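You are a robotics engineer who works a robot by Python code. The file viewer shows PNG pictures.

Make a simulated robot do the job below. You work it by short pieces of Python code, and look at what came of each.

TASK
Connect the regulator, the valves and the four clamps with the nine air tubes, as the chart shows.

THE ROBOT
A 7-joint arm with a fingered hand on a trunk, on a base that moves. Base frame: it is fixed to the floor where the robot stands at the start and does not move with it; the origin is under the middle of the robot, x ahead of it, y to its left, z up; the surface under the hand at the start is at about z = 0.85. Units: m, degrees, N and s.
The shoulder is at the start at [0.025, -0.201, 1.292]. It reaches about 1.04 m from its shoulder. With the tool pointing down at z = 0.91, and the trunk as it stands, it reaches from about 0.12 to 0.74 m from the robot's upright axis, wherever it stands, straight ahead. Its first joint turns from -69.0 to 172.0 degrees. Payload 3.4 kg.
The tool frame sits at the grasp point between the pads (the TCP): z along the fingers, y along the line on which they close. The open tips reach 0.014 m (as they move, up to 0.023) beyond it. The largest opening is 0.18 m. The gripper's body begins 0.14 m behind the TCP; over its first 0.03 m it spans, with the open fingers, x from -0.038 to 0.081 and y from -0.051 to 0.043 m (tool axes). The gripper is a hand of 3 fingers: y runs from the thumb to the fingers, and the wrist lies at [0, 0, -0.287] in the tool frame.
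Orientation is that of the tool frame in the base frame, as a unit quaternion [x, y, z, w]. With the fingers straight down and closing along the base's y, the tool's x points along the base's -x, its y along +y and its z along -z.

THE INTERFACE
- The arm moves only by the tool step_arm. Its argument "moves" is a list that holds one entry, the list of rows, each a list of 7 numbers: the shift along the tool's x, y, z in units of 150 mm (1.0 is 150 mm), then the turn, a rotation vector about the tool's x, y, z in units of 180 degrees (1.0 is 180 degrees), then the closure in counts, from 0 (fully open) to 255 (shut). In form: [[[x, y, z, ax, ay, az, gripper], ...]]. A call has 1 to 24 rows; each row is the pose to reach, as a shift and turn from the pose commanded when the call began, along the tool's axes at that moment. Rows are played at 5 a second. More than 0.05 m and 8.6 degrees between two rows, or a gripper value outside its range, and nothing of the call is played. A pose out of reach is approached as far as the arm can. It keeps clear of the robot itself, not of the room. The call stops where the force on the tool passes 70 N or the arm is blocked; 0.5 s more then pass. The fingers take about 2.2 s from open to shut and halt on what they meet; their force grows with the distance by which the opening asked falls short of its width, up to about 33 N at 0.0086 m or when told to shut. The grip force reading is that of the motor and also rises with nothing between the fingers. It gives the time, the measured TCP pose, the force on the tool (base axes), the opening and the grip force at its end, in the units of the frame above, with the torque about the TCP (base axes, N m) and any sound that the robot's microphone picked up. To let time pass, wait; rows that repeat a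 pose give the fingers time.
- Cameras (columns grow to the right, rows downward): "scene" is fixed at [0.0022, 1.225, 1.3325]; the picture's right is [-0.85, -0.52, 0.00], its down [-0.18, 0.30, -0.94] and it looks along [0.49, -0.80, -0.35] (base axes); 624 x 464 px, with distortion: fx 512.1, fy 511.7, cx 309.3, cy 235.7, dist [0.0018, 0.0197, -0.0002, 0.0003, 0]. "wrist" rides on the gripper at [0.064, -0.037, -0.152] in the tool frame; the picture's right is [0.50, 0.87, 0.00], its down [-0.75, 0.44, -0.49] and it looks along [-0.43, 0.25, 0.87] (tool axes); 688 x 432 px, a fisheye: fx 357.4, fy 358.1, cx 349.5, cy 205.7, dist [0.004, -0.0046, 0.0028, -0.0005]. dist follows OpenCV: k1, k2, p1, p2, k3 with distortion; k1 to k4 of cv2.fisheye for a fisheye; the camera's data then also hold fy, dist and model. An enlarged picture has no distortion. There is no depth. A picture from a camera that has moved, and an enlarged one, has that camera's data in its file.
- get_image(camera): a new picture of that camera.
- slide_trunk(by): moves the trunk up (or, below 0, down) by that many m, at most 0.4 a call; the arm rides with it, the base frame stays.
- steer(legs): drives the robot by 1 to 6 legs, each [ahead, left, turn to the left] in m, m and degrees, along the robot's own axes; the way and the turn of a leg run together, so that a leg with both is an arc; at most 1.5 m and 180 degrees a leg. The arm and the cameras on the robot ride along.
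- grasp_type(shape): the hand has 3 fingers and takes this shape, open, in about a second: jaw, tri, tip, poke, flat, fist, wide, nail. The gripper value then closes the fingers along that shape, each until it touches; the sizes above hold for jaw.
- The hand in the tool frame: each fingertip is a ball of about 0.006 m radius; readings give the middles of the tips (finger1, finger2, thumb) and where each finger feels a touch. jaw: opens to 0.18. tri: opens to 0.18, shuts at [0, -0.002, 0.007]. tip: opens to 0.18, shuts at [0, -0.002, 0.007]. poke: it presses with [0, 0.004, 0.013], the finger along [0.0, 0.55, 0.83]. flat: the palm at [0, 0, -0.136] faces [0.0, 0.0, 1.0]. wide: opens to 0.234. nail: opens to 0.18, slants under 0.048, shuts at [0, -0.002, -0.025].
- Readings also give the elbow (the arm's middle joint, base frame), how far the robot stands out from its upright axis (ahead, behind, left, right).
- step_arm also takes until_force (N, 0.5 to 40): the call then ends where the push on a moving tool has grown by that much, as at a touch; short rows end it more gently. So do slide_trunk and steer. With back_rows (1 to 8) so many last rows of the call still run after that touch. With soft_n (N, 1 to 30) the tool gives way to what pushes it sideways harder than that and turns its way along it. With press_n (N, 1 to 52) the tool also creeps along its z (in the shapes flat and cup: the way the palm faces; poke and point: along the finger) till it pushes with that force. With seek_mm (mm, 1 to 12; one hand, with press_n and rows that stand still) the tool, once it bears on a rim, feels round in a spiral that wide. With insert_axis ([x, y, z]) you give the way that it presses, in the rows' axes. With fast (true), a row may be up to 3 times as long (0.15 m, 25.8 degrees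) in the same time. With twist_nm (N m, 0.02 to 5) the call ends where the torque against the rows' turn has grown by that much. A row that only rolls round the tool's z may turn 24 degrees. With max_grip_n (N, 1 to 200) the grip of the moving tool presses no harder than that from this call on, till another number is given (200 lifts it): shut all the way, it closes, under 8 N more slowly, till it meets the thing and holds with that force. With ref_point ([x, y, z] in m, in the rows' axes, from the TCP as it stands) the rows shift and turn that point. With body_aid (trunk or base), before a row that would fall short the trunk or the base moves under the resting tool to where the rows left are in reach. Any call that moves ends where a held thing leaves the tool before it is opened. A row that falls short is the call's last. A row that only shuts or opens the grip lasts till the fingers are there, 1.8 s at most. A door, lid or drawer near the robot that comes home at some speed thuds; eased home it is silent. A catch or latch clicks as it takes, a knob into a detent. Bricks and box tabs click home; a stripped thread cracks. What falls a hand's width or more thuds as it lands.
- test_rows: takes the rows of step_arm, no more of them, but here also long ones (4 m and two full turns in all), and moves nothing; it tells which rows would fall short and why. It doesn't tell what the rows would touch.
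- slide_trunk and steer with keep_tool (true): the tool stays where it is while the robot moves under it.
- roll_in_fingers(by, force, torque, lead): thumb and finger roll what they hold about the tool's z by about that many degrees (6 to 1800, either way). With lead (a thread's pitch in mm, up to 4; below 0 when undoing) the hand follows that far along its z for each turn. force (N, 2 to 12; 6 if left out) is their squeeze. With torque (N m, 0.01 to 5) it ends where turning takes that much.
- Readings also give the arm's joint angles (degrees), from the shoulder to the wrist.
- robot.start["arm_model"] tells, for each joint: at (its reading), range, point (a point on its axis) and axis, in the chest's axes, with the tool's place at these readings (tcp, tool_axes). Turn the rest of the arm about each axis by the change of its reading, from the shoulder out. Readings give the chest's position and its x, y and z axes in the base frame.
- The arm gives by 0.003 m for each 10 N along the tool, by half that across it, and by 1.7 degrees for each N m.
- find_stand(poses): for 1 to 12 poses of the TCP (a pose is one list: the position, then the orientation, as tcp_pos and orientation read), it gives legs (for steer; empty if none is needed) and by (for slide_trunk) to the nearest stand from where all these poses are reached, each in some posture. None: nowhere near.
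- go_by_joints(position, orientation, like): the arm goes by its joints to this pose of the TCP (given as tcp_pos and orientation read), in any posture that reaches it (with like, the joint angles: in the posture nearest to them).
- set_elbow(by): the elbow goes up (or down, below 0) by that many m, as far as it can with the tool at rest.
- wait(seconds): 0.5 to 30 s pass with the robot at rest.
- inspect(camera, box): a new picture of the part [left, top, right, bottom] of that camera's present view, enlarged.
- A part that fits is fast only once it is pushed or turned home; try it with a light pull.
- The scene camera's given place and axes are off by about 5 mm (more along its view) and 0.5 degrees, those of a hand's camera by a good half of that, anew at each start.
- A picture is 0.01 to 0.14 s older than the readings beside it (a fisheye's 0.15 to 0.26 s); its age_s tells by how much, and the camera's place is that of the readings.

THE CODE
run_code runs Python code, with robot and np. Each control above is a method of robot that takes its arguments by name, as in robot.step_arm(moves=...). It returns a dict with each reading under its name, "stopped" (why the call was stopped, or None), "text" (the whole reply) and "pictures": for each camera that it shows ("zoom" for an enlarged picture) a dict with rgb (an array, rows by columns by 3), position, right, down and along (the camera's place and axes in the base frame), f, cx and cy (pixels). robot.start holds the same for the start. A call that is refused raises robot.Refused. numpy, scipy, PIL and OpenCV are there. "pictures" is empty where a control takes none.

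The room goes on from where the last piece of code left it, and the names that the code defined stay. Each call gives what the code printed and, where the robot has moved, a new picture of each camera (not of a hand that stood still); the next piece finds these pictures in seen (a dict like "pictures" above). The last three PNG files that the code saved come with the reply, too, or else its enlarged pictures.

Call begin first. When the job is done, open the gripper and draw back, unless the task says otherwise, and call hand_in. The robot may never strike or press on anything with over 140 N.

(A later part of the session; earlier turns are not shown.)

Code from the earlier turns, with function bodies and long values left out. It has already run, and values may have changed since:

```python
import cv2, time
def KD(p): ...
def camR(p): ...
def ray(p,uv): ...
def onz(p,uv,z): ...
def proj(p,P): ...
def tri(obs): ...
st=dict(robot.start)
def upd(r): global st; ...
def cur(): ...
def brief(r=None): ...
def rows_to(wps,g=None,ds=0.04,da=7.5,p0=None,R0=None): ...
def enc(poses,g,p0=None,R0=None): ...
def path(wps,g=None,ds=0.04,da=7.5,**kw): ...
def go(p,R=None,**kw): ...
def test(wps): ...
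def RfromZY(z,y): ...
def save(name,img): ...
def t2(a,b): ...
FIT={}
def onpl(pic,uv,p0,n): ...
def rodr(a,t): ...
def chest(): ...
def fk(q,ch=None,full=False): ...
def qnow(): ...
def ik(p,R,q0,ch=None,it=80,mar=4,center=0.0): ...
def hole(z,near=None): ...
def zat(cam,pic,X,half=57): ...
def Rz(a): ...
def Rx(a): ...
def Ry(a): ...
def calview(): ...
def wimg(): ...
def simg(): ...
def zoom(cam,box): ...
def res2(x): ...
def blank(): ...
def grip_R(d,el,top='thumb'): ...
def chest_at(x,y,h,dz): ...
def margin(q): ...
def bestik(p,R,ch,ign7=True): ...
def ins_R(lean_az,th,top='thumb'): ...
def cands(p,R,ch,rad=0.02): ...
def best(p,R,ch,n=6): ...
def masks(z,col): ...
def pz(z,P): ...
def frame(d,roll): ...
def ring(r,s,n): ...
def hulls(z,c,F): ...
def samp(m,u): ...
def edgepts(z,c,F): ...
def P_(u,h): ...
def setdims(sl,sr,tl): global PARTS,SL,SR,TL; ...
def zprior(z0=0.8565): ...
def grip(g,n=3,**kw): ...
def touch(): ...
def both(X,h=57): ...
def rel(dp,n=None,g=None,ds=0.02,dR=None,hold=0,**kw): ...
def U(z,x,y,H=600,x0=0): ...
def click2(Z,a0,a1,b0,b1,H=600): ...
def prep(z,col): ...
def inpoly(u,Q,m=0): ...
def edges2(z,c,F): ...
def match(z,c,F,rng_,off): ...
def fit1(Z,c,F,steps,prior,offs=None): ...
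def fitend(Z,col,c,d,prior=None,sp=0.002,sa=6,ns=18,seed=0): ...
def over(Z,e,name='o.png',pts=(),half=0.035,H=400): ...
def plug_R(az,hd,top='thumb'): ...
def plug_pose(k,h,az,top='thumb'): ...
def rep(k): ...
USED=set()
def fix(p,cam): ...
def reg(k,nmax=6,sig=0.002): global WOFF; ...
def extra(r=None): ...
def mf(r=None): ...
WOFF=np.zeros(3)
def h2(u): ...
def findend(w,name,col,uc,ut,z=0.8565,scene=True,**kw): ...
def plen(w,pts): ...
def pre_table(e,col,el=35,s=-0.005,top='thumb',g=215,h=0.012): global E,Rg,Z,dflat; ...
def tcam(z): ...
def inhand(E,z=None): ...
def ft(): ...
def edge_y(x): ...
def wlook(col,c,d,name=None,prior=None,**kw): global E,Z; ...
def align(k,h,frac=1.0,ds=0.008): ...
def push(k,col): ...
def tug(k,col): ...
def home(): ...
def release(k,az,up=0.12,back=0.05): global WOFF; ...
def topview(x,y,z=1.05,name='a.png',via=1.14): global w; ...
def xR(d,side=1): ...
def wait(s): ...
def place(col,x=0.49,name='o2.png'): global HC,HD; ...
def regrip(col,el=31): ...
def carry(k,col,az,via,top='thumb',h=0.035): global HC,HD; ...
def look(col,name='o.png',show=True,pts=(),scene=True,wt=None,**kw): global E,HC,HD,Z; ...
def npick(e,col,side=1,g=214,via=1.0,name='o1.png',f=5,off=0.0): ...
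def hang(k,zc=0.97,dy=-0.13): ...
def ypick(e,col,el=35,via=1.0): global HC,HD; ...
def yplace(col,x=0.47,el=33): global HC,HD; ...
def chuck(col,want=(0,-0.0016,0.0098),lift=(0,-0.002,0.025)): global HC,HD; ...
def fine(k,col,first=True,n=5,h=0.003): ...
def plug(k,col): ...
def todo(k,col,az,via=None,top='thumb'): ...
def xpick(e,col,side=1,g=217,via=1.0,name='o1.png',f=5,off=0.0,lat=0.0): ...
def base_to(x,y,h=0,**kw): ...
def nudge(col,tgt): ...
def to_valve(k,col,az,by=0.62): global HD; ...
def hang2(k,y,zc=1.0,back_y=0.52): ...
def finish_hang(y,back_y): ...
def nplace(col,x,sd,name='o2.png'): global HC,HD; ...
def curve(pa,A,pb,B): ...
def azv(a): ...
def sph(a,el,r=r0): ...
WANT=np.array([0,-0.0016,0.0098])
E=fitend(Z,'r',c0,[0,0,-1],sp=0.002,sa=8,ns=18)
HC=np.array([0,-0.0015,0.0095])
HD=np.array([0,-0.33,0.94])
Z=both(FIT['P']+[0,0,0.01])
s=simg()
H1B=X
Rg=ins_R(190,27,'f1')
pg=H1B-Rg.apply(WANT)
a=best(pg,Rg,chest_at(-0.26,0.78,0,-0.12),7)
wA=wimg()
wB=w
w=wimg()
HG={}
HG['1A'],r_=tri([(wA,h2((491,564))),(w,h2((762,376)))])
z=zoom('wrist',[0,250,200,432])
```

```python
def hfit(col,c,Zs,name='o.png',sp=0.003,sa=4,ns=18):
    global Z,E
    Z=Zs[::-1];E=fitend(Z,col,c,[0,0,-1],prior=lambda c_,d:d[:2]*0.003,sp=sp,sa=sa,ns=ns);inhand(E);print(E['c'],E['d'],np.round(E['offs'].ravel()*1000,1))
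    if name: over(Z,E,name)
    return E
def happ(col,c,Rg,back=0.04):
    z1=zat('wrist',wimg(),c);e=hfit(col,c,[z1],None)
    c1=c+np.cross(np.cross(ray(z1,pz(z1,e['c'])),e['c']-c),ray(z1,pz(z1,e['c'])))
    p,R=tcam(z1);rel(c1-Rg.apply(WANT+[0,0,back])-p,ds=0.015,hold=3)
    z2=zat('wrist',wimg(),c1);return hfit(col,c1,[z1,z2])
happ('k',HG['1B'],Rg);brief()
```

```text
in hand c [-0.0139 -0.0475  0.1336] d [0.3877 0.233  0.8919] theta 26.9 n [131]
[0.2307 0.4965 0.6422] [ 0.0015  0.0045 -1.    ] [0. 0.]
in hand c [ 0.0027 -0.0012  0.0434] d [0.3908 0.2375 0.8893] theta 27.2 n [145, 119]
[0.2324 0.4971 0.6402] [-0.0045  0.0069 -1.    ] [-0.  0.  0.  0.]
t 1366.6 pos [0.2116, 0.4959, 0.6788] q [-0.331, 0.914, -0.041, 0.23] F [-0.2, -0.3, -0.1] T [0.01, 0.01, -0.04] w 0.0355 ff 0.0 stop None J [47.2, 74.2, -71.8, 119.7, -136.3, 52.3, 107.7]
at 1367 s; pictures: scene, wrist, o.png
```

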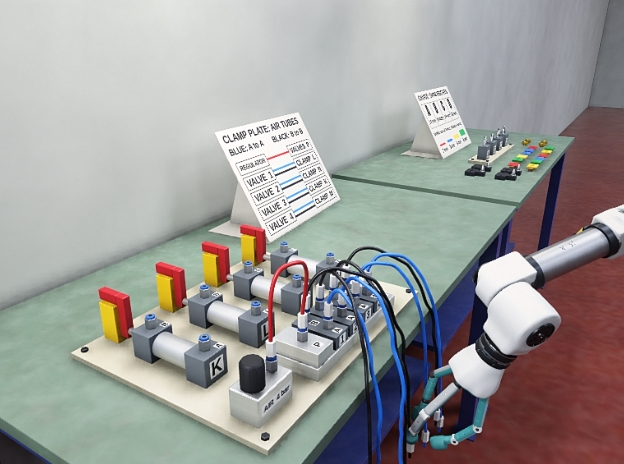

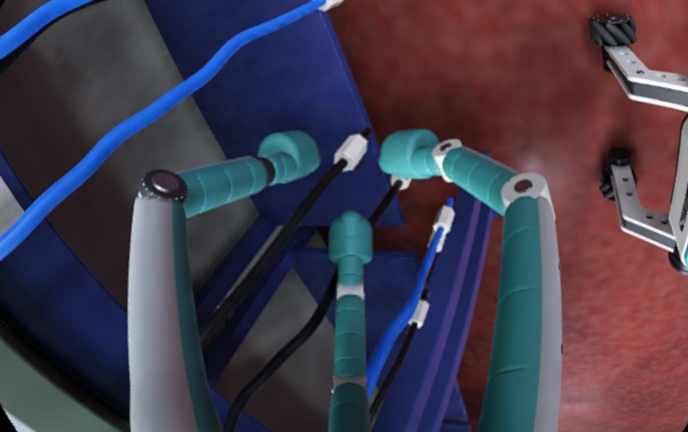

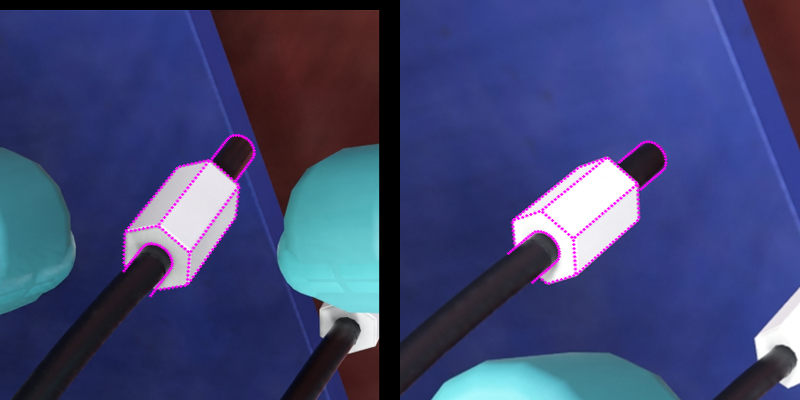

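```python
def hgrip(col):
    global HC,HD
    p,R=tcam(Z[0]);c0=E['c'].copy();Zs=Z[::-1];dp=c0-R.apply(WANT)-p
    rel(dp-R.apply([0,0,0.02]),ds=0.005);rel(R.apply([0,0,0.02]),ds=0.005,hold=3)
    z=zat('wrist',wimg(),c0);e=hfit(col,c0,[z],'o1.png',sp=0.001,sa=3,ns=12);p,R=tcam(z);c=R.inv().apply(e['c']-p)
    r_=ray(z,pz(z,c0));off=np.linalg.norm(np.cross(r_,e['c']-c0));print('moved across the view by',round(off*1000,1))
    if off>0.004 or e['n'][0]<60: return False
    grip(232,4,max_grip_n=15);grip(250,3);ft();grip(255,3,max_grip_n=33)
    rel([-0.02,0,0.012],ds=0.006,hold=4);ft()
    HC=np.array([0,0.0005,0.0098]);HD=np.array([0,-0.17,0.985]);look(col,sa=9,ns=36,scene=False)
    t=np.array(st['fingertips']);return 'touch' in st['text'] and t[:2,1].mean()-t[2,1]>0.010
print(hgrip('k'))
```

```text
in hand c [-0.0003 -0.0017  0.0106] d [0.389  0.2384 0.8899] theta 27.1 n [155]
[0.2304 0.4983 0.6389] [-0.005   0.0084 -1.    ] [ 0. -0.]
moved across the view by 2.6
g 250 w 0.0078 ff 14.6 F [-0.16, 0.16, -0.04] tips [[8, 5, 8], [-8, 7, 7], [0, -8, 6]] ['touch: [[0.0052, 0.0031, 0.0079], [-0.0072, 0.0054, 0.007], [-0.0001, -0.0043, 0.006]]']
g 255 w 0.0092 ff 33.1 F [-0.2, -0.08, 0.04] tips [[8, 6, 7], [-9, 8, 7], [0, -6, 5]] ['touch: [[0.0048, 0.0038, 0.0069], [-0.0064, 0.0058, 0.0067], [0.0001, -0.0034, 0.005]]']
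in hand c [0.0002 0.0022 0.0106] d [ 0.1472 -0.0504  0.9878] theta 9.0 n [62]
True
at 1375 s; pictures: scene, wrist, o1.png, o.png
```

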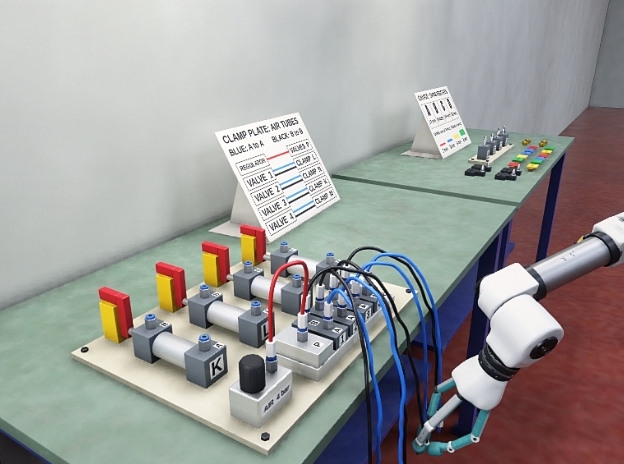

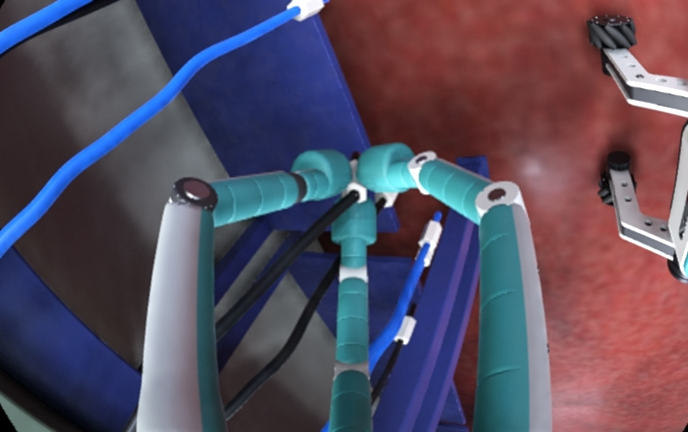

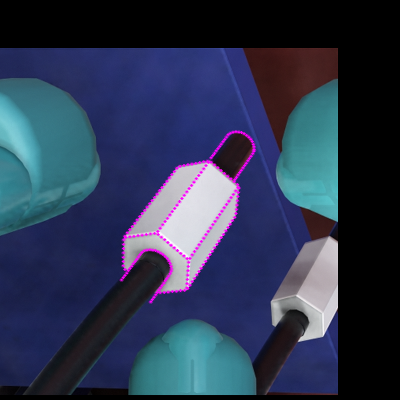

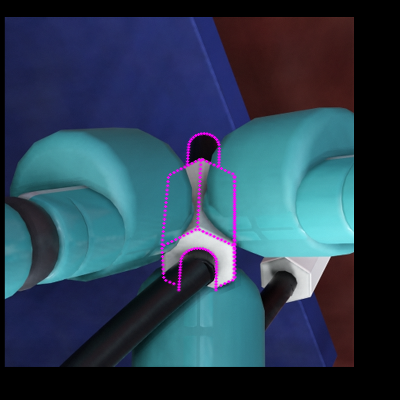

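```python
def mv(wps,**kw):
    t=test(wps)
    if not t.startswith('every'): print('TEST',t[:500]);return False
    r=path(wps,ds=kw.pop('ds',0.025),da=kw.pop('da',6),**kw);return not r['stopped']
print(mv([([0.16,0.48,0.73],ins_R(195,22,'f1')),([0.15,0.46,0.80],ins_R(205,12,'f1'))]))
r=upd(robot.slide_trunk(by=0.15));print(r['stopped']);brief()
print(mv([([0.16,0.44,1.05],ins_R(215,5,'f1')),([0.20,0.40,1.12],ins_R(235,0,'f1'))]));brief();ft()
```

```text
True
None
t 1379.2 pos [0.149, 0.4613, 0.9493] q [-0.458, 0.883, -0.006, 0.105] F [-0.9, 0.4, 0.0] T [-0.02, 0.01, 0.02] w 0.0093 ff 33.0 stop None J [35.8, 80.4, -45.3, 120.4, -104.7, 74.2, 72.7]
True
t 1381.6 pos [0.2007, 0.3991, 1.1213] q [-0.677, 0.736, 0.003, 0.001] F [-0.2, 0.0, -0.8] T [0.01, 0.02, -0.01] w 0.0095 ff 33.0 stop None J [65.6, 68.6, -45.1, 99.6, -95.6, 112.6, 31.2]
g 255 w 0.0095 ff 33.0 F [-0.2, 0.0, -0.8] tips [[8, 6, 7], [-8, 8, 7], [0, -5, 5]] ['touch: [[0.0065, 0.0044, 0.0075], [-0.0066, 0.0072, 0.0056], [-0.0002, -0.0031, 0.0054]]']
at 1382 s; pictures: scene, wrist
```

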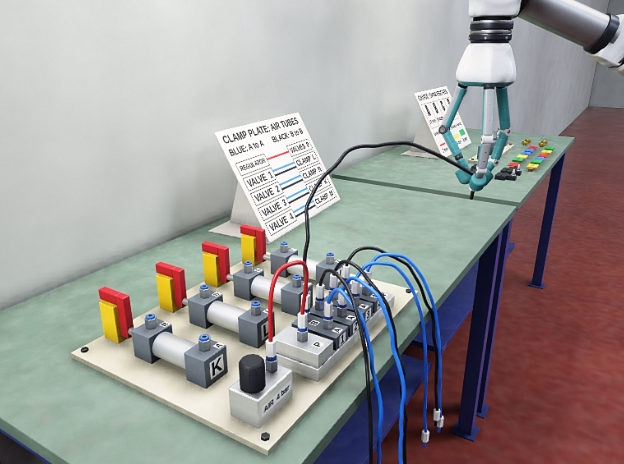

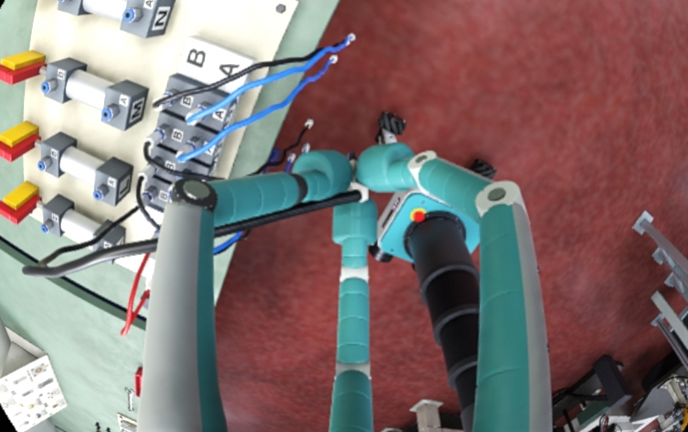

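```python
base_to(-0.16,0.78);mv([(cur()[0]+[0.0,-0.01,0],ins_R(255,0,'f1'))]);base_to(-0.04,0.82)
brief()
look('k',show=False,sa=6,ns=18,scene=False)
ok=carry('LB','k',345,[([0.44,0.41,1.12],ins_R(280,0,'f1')),([0.55,0.47,1.10],ins_R(315,0,'f1')),([0.58,0.57,1.07],plug_R(335,HD,'f1'))],'f1');print(ok)
```

```text
base [-0.1647, 0.7807, -0.3] None
base [-0.038, 0.8201, 0.2] None
t 1387.6 pos [0.4235, 0.4303, 1.12] q [0.795, -0.606, 0.0, -0.001] F [-0.1, -0.4, -0.6] T [0.03, -0.01, -0.01] w 0.0095 ff 33.1 stop None J [69.2, 71.1, -50.1, 98.8, -94.2, 110.4, 9.5]
in hand c [0.0004 0.0023 0.0109] d [ 0.0872 -0.1111  0.99  ] theta 8.1 n [24]
t 1395.5 pos [0.5777, 0.6417, 1.0035] q [0.989, 0.13, -0.033, 0.063] F [0.1, 0.3, 0.4] T [0.01, 0.0, -0.01] w 0.0096 ff 33.0 stop None J [85.0, 32.8, -84.0, 70.1, -100.0, 98.1, -68.0]
g 255 w 0.0096 ff 33.0 F [0.31, 0.09, 0.11] tips [[8, 6, 7], [-8, 8, 7], [0, -5, 5]] ['touch: [[0.0064, 0.0043, 0.0063], [-0.0062, 0.0071, 0.0061], [-0.0002, -0.0025, 0.0054]]']
reg ['LB', 'LA', 'MB', 'KA'] WOFF [ 1.1 -1.9  0.2] res [0.0, 0.2, 0.4, 0.5]
in hand c [0.0001 0.0028 0.0111] d [ 0.1068 -0.1151  0.9876] theta 9.0 n [29, 41]
tip-hole mm [ 2.3 -1.3 35.1] tilt [1.3 0.4] offs [-0.  -0.2  0.2 -0.1]
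True
at 1395 s; pictures: scene, wrist, o.png
```

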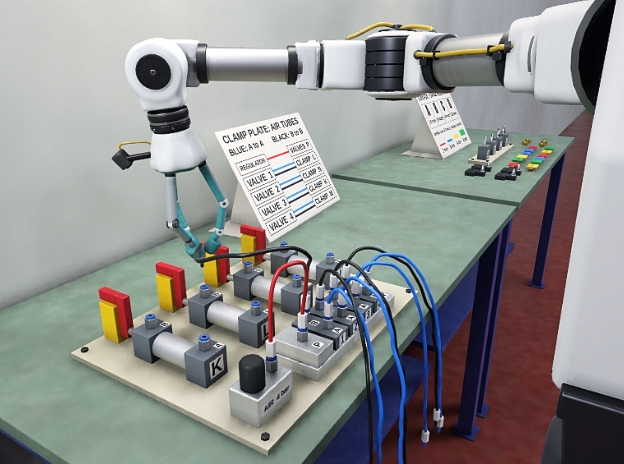

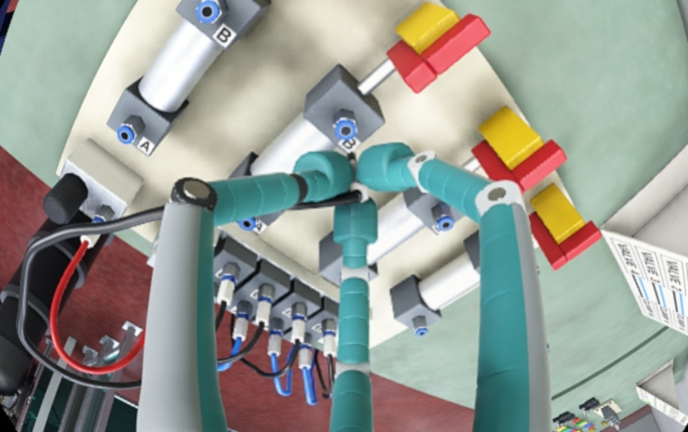

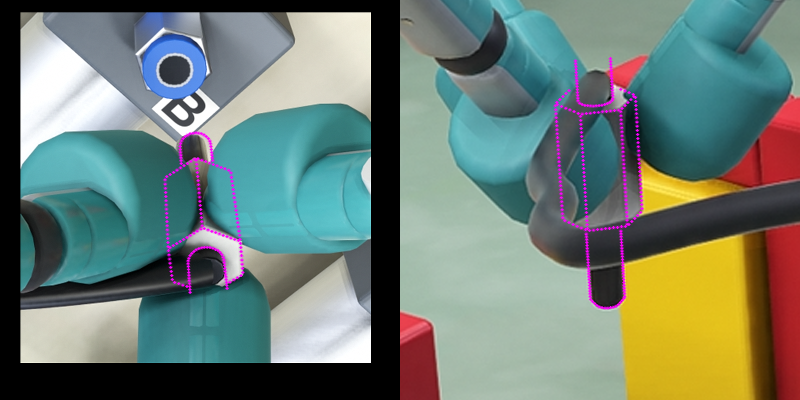

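```python
wait(1.5);look('k',show=False,sp=0.001,sa=4,ns=12);rep('LB')
print(fine('LB','k'),E['n']);ft()
```

```text
in hand c [0.0002 0.0028 0.011 ] d [ 0.1081 -0.1132  0.9877] theta 9.0 n [30, 42]
tip-hole mm [ 2.4 -1.4 35.1] tilt [1.4 0.3] offs [-0.  -0.2  0.2 -0.1]
reg ['LA', 'MB', 'KA'] WOFF [ 0.2  0.2 -0.2] res [0.4, 0.1, 0.2]
in hand c [0.0002 0.0026 0.011 ] d [ 0.1015 -0.1254  0.9869] theta 9.3 n [28, 38]
tip-hole mm [-0.7  0.3 10.5] tilt [-0.4  0.5] offs [ 0.  -0.1  0.1 -0. ]
reg ['LA', 'MB', 'KA'] WOFF [ 0.7 -2.2  1.5] res [0.1, 0.4, 0.7]
in hand c [0.0002 0.0023 0.0109] d [ 0.0886 -0.1466  0.9852] theta 9.9 n [23, 30]
tip-hole mm [-1.4  1.5  3. ] tilt [-1.2  1. ] offs [0. 0. 0. 0.]
reg ['LA', 'MB', 'KA'] WOFF [ 2.  -0.1  1.1] res [0.3, 0.3, 0.3]
in hand c [0.0001 0.0024 0.0106] d [ 0.0852 -0.1429  0.9861] theta 9.6 n [28, 34]
tip-hole mm [ 0.2 -1.   2.7] tilt [-0.1 -0.2] offs [-0.  -0.2  0.2 -0.1]
reg ['LA', 'MB', 'KA'] WOFF [ 1.1 -1.1  1.5] res [0.2, 0.1, 0.5]
in hand c [0.0003 0.0023 0.0106] d [ 0.0868 -0.1431  0.9859] theta 9.6 n [26, 32]
tip-hole mm [ 0.5 -0.7  3.1] tilt [ 0.  -0.1] offs [ 0.  -0.   0.1 -0. ]
reg ['LA', 'MB', 'KA'] WOFF [ 0.4 -1.  -0.1] res [0.3, 0.1, 0.4]
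in hand c [0.0002 0.0023 0.0108] d [ 0.0877 -0.144   0.9857] theta 9.7 n [24, 33]
tip-hole mm [ 0.3 -0.2  2.8] tilt [0.2 0.2] offs [-0.  -0.1  0.1 -0. ]
True [24, 33]
g 255 w 0.0096 ff 32.4 F [0.79, 0.13, -0.01] tips [[8, 5, 7], [-8, 8, 7], [0, -5, 5]] ['touch: [[0.0063, 0.0042, 0.0059], [-0.0055, 0.0067, 0.0063], [-0.0004, -0.0013, 0.0048]]']
at 1402 s; pictures: scene, wrist, o1.png
```

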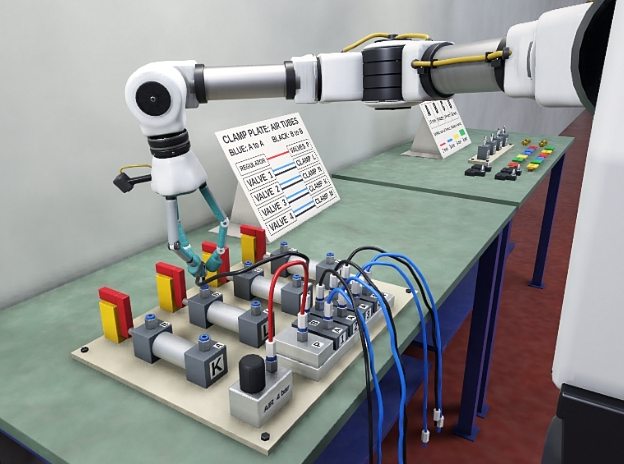

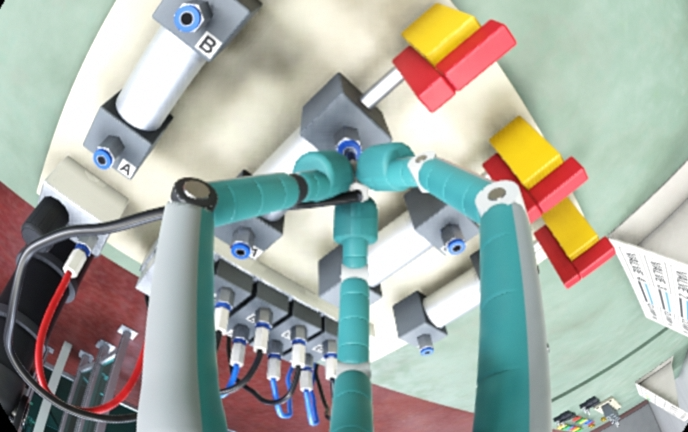

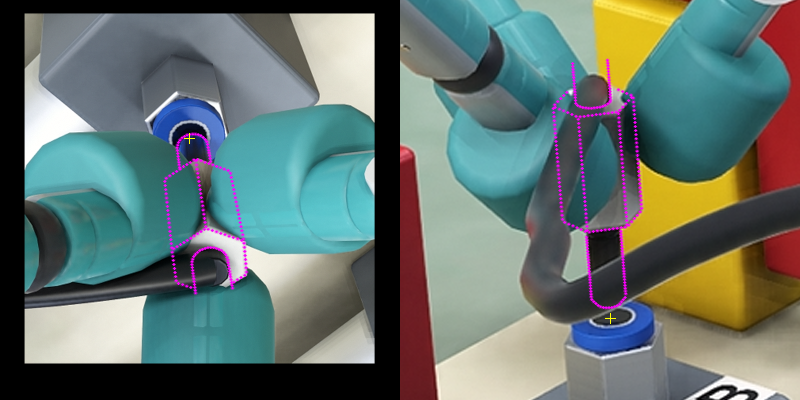

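```python
ok=plug('LB','k');print(ok)
Z=both(FIT['LB']+[0,0,0.01]);over(Z,None,'o2.png')
```

```text
mouth [0.0, -0.1, 0.32]
5 2.36 | 7 3.88 | 9 2.58 | 11 5.29 | 13 7.17 | 15 9.15 | 17 8.71 | 19 7.74 heard: snap | home [-0.79, -0.53, 13.76]
pull [-0.09, -1.48, -4.74] [] hand rose 1.0
True
at 1416 s; pictures: scene, wrist, o2.png
```

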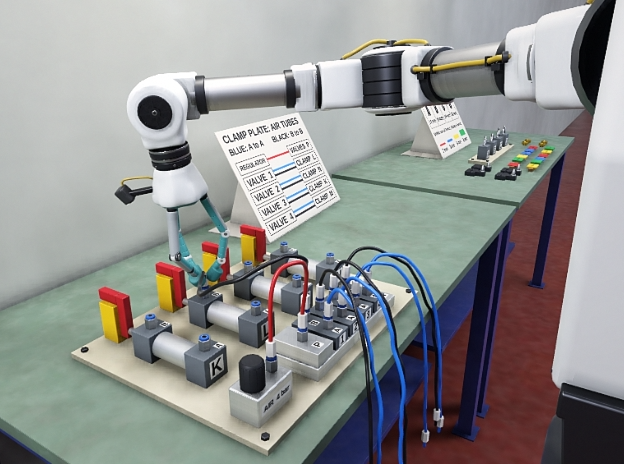

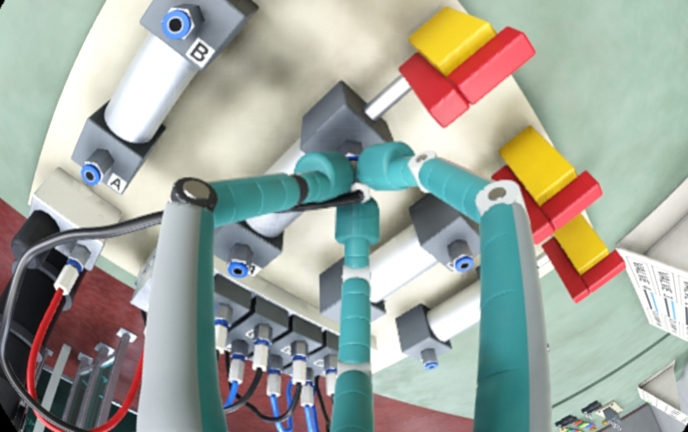

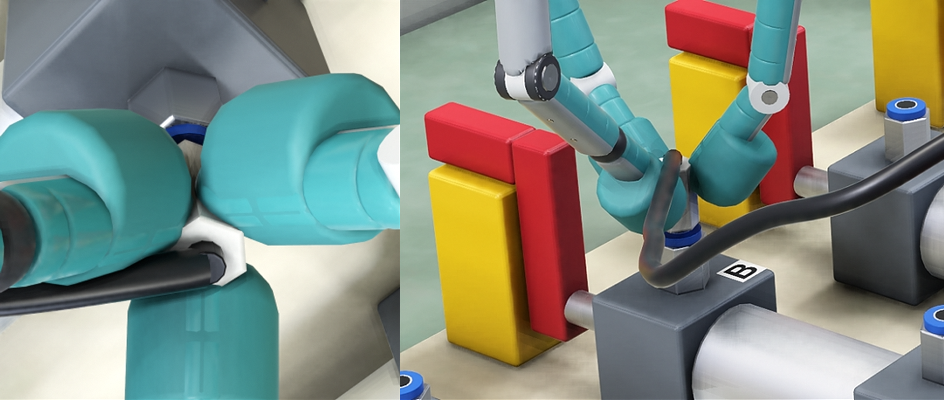

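```python
def release2(k,az,up=0.15,back=0.04):
    global WOFF
    rel([0,0,mf()[2]*0.00038],n=2,hold=1);USED.add(k);e=azv(az)
    grip(222,4);rel(e*0.002+[0,0,0.02],ds=0.007);grip(200,3);rel(e*0.01+[0,0,0.03],ds=0.01);rel(e*back+[0,0,up-0.05],ds=0.02,until_force=4);WOFF=np.zeros(3)
def shots():
    global s,w
    s=simg(); w=wimg()
    save('a.png',cv2.resize(s['rgb'],None,fx=2,fy=2,interpolation=cv2.INTER_CUBIC));save('b.png',cv2.resize(w['rgb'],None,fx=2,fy=2,interpolation=cv2.INTER_CUBIC))
release2('LB',330);brief();wait(1);shots()
```

```text
t 1426.8 pos [0.6212, 0.6169, 1.0997] q [0.988, 0.128, -0.033, 0.075] F [-0.2, -0.1, 0.0] T [0.01, 0.01, -0.01] w 0.0394 ff 0.0 stop None J [93.7, 28.8, -83.0, 57.7, -99.4, 105.2, -77.0]
at 1428 s; pictures: scene, wrist, a.png, b.png
```

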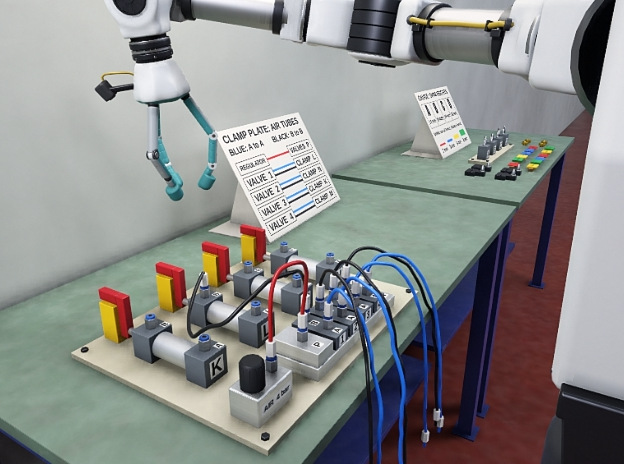

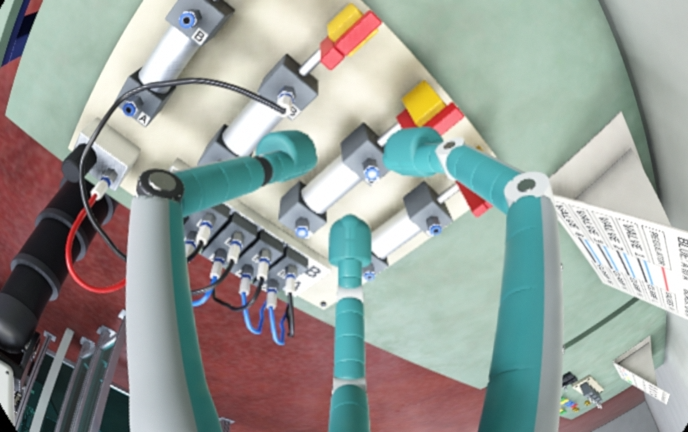

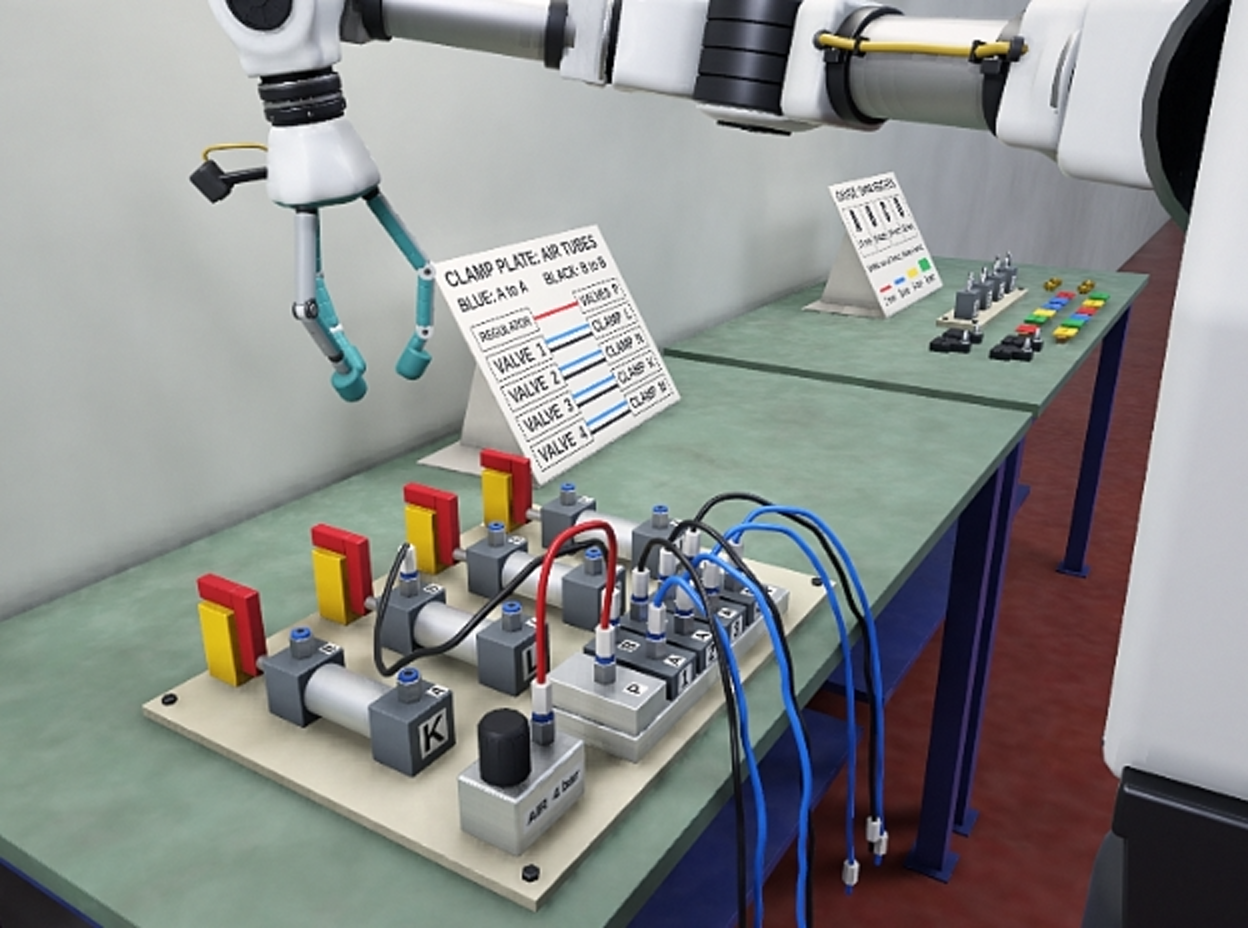

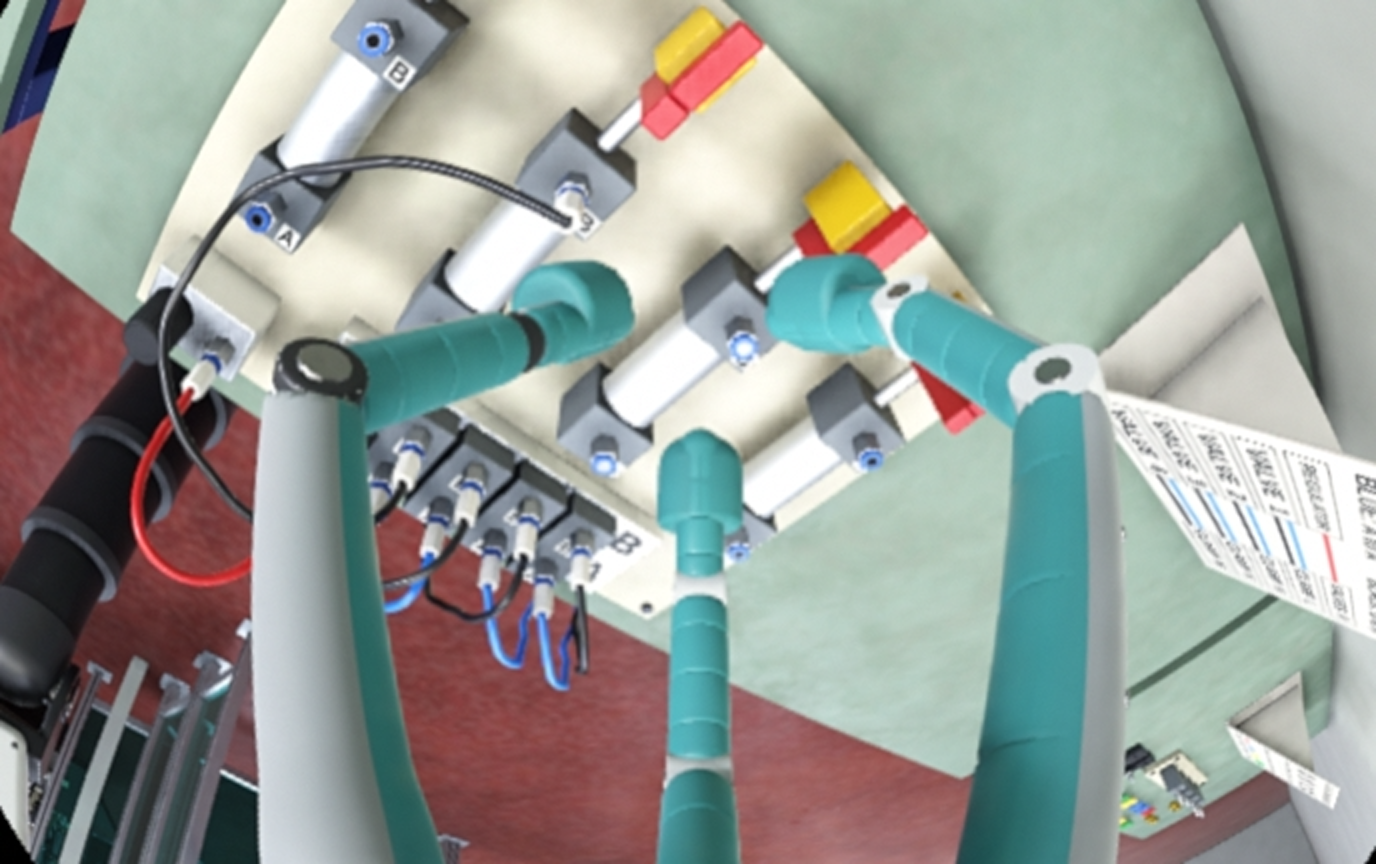

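```python
def tofront(X,az=190,th=27,top='f1',z=1.16):
    global Rg,w,wA
    p,R=cur();bx,by,_=st['robot x, y, heading']
    if not mv([([p[0],p[1],max(z,p[2])],R),([bx+0.44,by-0.28,z],ins_R(az+20,0,top))],g=205,ds=0.035,da=7.5): return False
    base_to(-0.26,X[1]+0.28)
    if not mv([([0.12,X[1],1.10],ins_R(az+10,0,top)),([0.11,X[1],0.96],ins_R(az,12,top))],ds=0.035): return False
    upd(robot.slide_trunk(by=1.165-st['chest position'][2]));Rg=ins_R(az,th,top);pg=X-Rg.apply(WANT)
    if not mv([(pg-Rg.apply([0,0,0.09])+[-0.04,0,0],Rg)]): return False
    wait(0.8);w=wimg();im=cv2.resize(w['rgb'],None,fx=2,fy=2,interpolation=cv2.INTER_CUBIC)
    for k,v in HG.items():
        u=proj(w,v)*2;cv2.putText(im,k,(int(u[0])+12,int(u[1])),0,0.6,(255,255,0),1);cv2.drawMarker(im,(int(u[0]),int(u[1])),(255,255,0),cv2.MARKER_CROSS,10,1)
    save('b.png',im);brief();return True
d=ray(wA,h2((483,683)));HG['2B']=wA['position']+d*(0.24-wA['position'][0])/d[0];print(HG['2B']);HG.pop('1B')
HG.update({'3A':np.array([0.2356,0.4076,0.5839]),'4A':np.array([0.2236,0.3542,0.5858]),'4B':np.array([0.2277,0.3663,0.6116])})
wA0=wA
print(tofront(HG['2B']))
```

```text
[0.24   0.6707 0.6264]
base [-0.2596, 0.9554, 0.3] None
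t 1442.6 pos [0.1543, 0.6652, 0.7139] q [-0.332, 0.914, -0.041, 0.231] F [-0.5, 0.7, 0.1] T [0.02, 0.02, -0.01] w 0.036 ff 0.0 stop None J [42.0, 83.6, -65.3, 132.2, -136.1, 54.1, 111.3]
True
at 1443 s; pictures: scene, wrist, b.png
```

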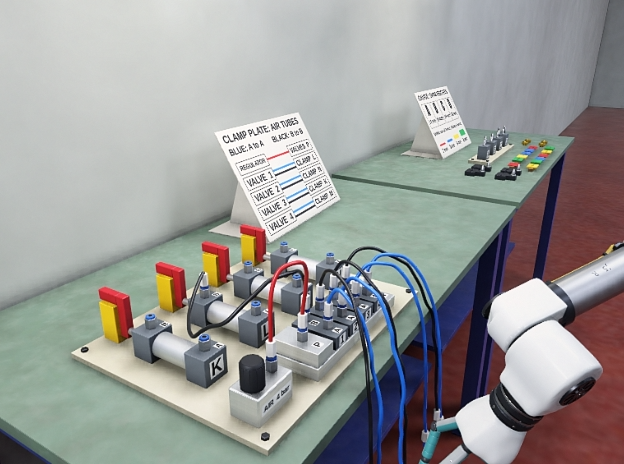

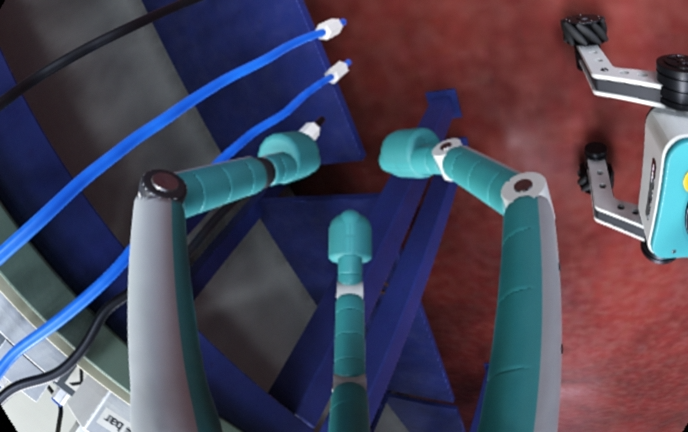

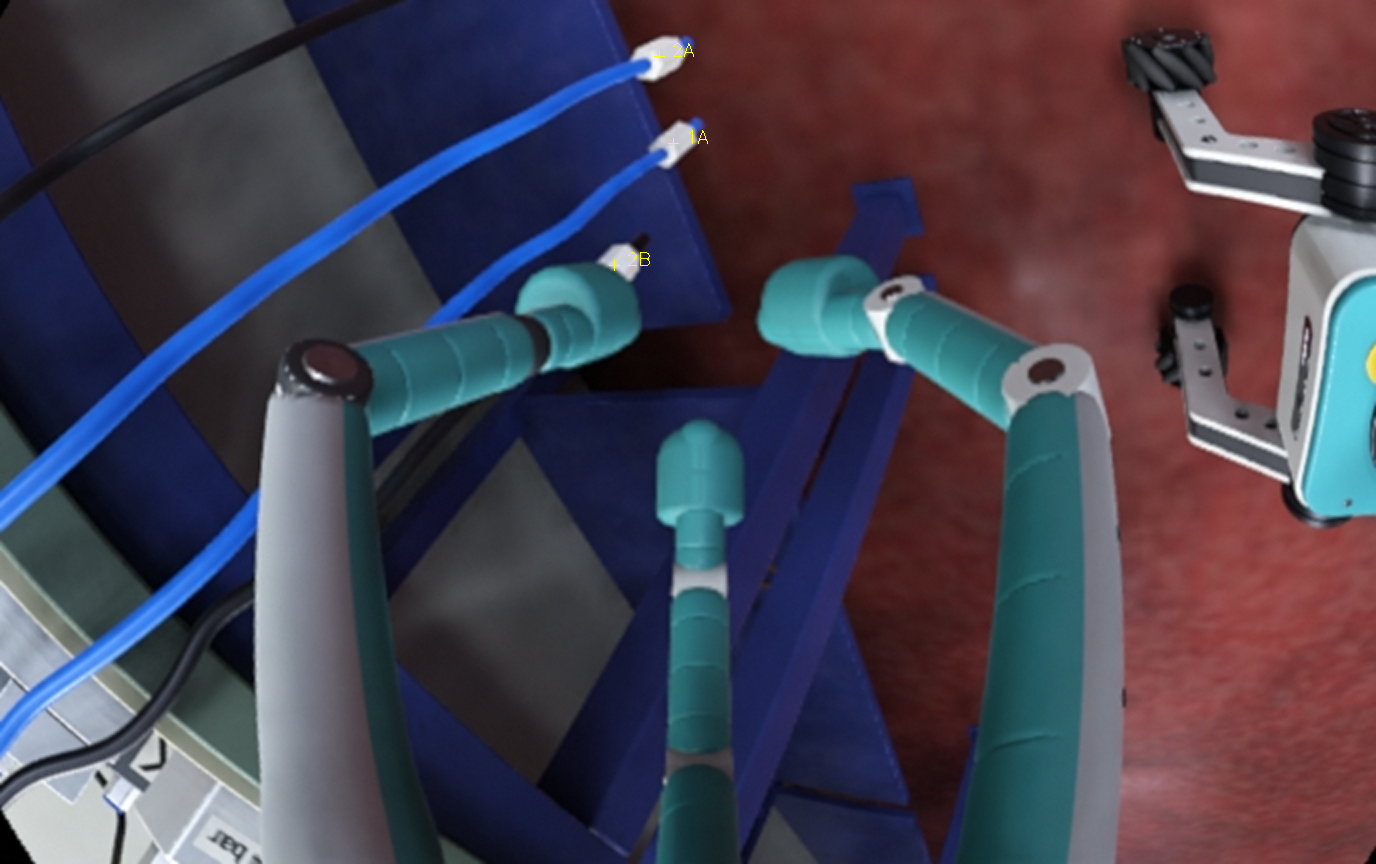

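```python
HG['2B'],r_=tri([(wA0,h2((483,683))),(w,h2((622,261)))]);print(HG['2B'],r_)
def hnear(k,col):
    c=HG[k];go(c-Rg.apply(WANT+[0,0,0.07])+[-0.008,0,0],Rg,ds=0.015);wait(1.0);happ(col,c,Rg);brief()
hnear('2B','k')
```

```text
[0.236  0.6684 0.6284] [np.float64(0.0015123311700069543), np.float64(0.001512331170006981)]
in hand c [-0.0048 -0.0068  0.0741] d [0.4085 0.219  0.8861] theta 27.6 n [129]
[0.2325 0.6673 0.6369] [-0.0073 -0.0189 -0.9998] [ 0. -0.]
in hand c [ 0.0029 -0.0032  0.0422] d [0.4101 0.2167 0.8859] theta 27.6 n [146, 128]
[0.2326 0.6673 0.6375] [-0.0073 -0.019  -0.9998] [-0.3  0.3  0.3 -0.3]
t 1446.0 pos [0.2145, 0.6683, 0.6748] q [-0.332, 0.914, -0.041, 0.23] F [-0.7, -0.1, -0.2] T [0.0, 0.01, 0.01] w 0.036 ff 0.1 stop None J [42.2, 74.6, -64.8, 120.1, -135.3, 53.3, 105.5]
at 1446 s; pictures: scene, wrist, o.png
```

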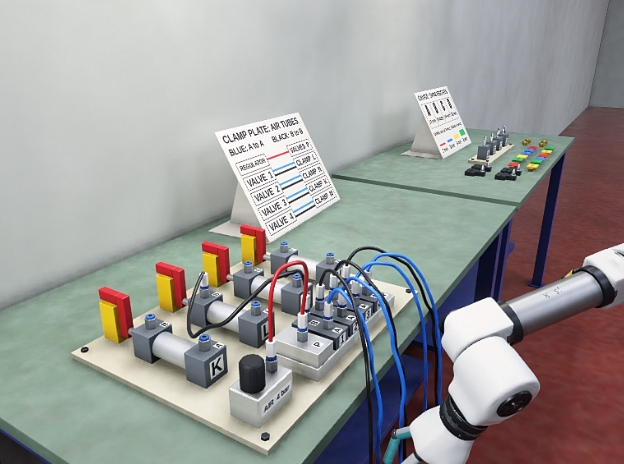

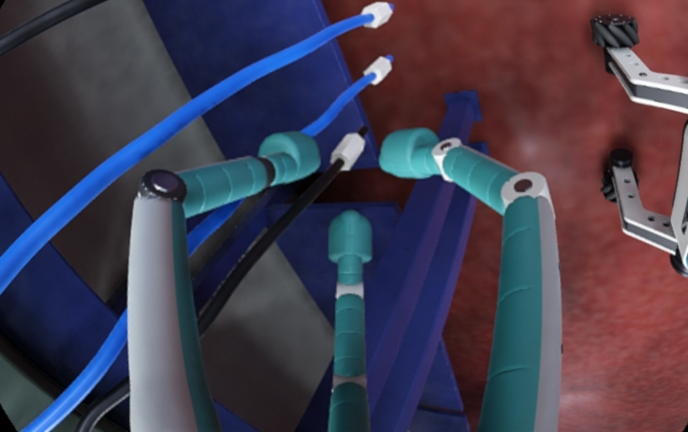

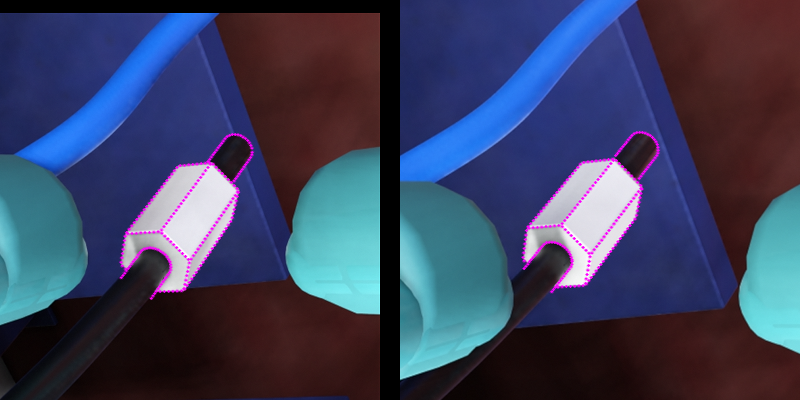

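```python
def hgrip(col,close=True):
    global HC,HD
    p,R=tcam(Z[0]);c0=E['c'].copy();dp=c0-R.apply(WANT)-p
    rel(dp-R.apply([0,0,0.02]),ds=0.005);rel(R.apply([0,0,0.02]),ds=0.005,hold=3)
    for it in range(3):
        z=zat('wrist',wimg(),c0);e=hfit(col,c0,[z],'o1.png',sp=0.002,sa=3,ns=15);p,R=tcam(z);c=R.inv().apply(e['c']-p);off=np.linalg.norm(c-WANT)
        if off>0.012 or e['n'][0]<60: return False
        if off<0.0013 or it==2: break
        rel(R.apply(c-WANT),ds=0.004,hold=4);c0=e['c'].copy()
    if off>0.0025 or not close: return False
    grip(232,4,max_grip_n=15);grip(250,3);ft();grip(255,3,max_grip_n=33)
    rel([-0.02,0,0.012],ds=0.006,hold=4);ft()
    HC=np.array([0,0.0015,0.0102]);HD=np.array([0.08,-0.12,0.99]);look(col,sa=9,ns=36,scene=False)
    t=np.array(st['fingertips']);return 'touch' in st['text'] and t[:2,1].mean()-t[2,1]>0.010
print(hgrip('k'))
```

```text
in hand c [ 0.001  -0.0027  0.0128] d [0.4154 0.2242 0.8816] theta 28.2 n [137]
[0.2354 0.6651 0.6345] [-0.017  -0.0179 -0.9997] [-0. -0.]
in hand c [-0.0001 -0.0014  0.0098] d [0.4141 0.2152 0.8844] theta 27.8 n [115]
[0.2342 0.6666 0.6339] [-0.0097 -0.0248 -0.9996] [-0.  0.]
g 250 w 0.0114 ff 10.7 F [0.23, 0.24, 0.04] tips [[5, 3, 5], [-8, 7, 5], [0, -11, 6]] ['touch: [[0.0018, 0.0013, 0.007], [-0.0067, 0.0034, 0.0059], [-0.0018, -0.0075, 0.0062]]']
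g 255 w 0.0002 ff 32.9 F [-0.17, -0.03, 0.15] tips [[-15, 2, 1], [-2, -12, 4], [0, 5, 5]] []
in hand c [-0.006  -0.0033  0.0203] d [-0.0268 -0.0914  0.9955] theta 5.5 n [9]
False
at 1458 s; pictures: scene, wrist, o1.png, o.png
```

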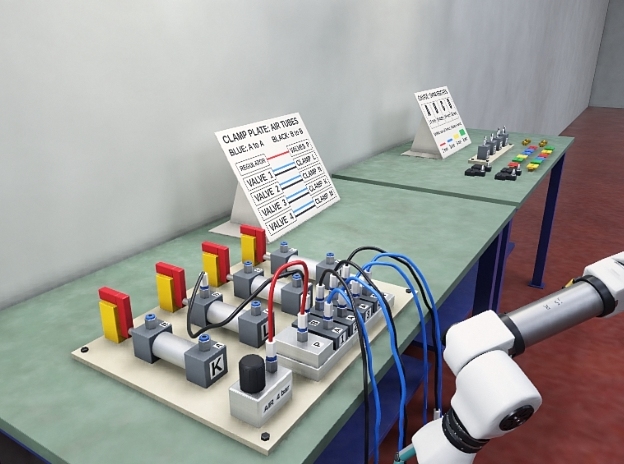

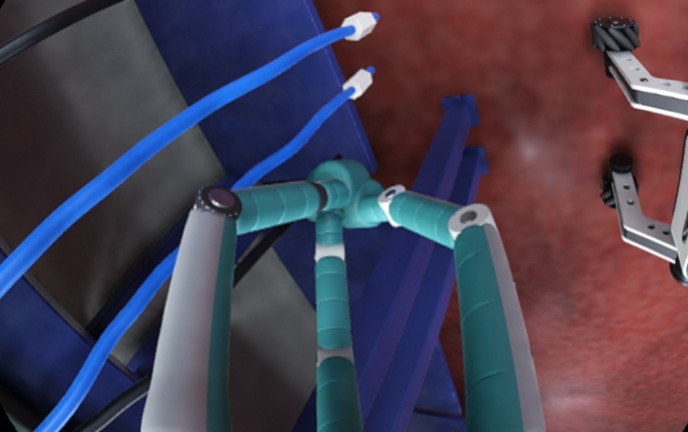

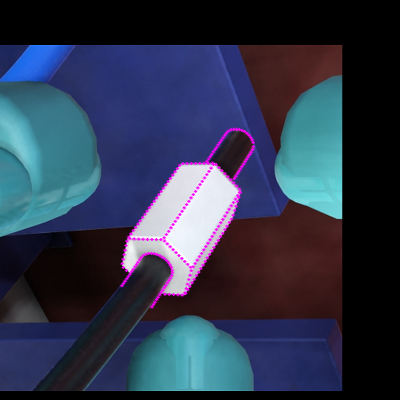

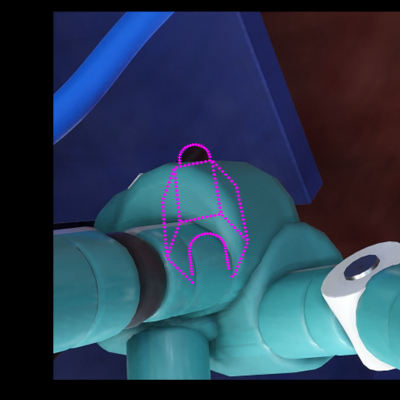

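```python
grip(205,6);c=E['c'];HG['2B']=np.array([0.2342,0.6666,0.6339])
dtool=Rg.inv().apply([0,0,-1.]);WANT=np.array([0,0.0002,0.0063])+dtool*0.0035/dtool[2];print(WANT)
rel(-Rg.apply([0,0,0.045]),ds=0.012);wait(3);hnear('2B','k')
```

```text
[0.0015 0.0011 0.0098]
in hand c [-0.0063 -0.003   0.0815] d [0.4069 0.2183 0.887 ] theta 27.5 n [135]
[0.2347 0.667  0.6374] [-0.0054 -0.018  -0.9998] [-0. -0.]
in hand c [0.0025 0.0004 0.0471] d [0.4092 0.2178 0.8861] theta 27.6 n [123, 133]
[0.2353 0.6675 0.6371] [-0.0073 -0.0181 -0.9998] [-0.1  0.4  0.1 -0.4]
t 1469.7 pos [0.2157, 0.6654, 0.6787] q [-0.332, 0.914, -0.041, 0.23] F [-0.2, 0.1, 0.1] T [0.04, 0.0, 0.03] w 0.0341 ff 0.0 stop None J [40.7, 74.9, -62.5, 120.2, -134.3, 53.6, 104.3]
at 1470 s; pictures: scene, wrist, o.png
```

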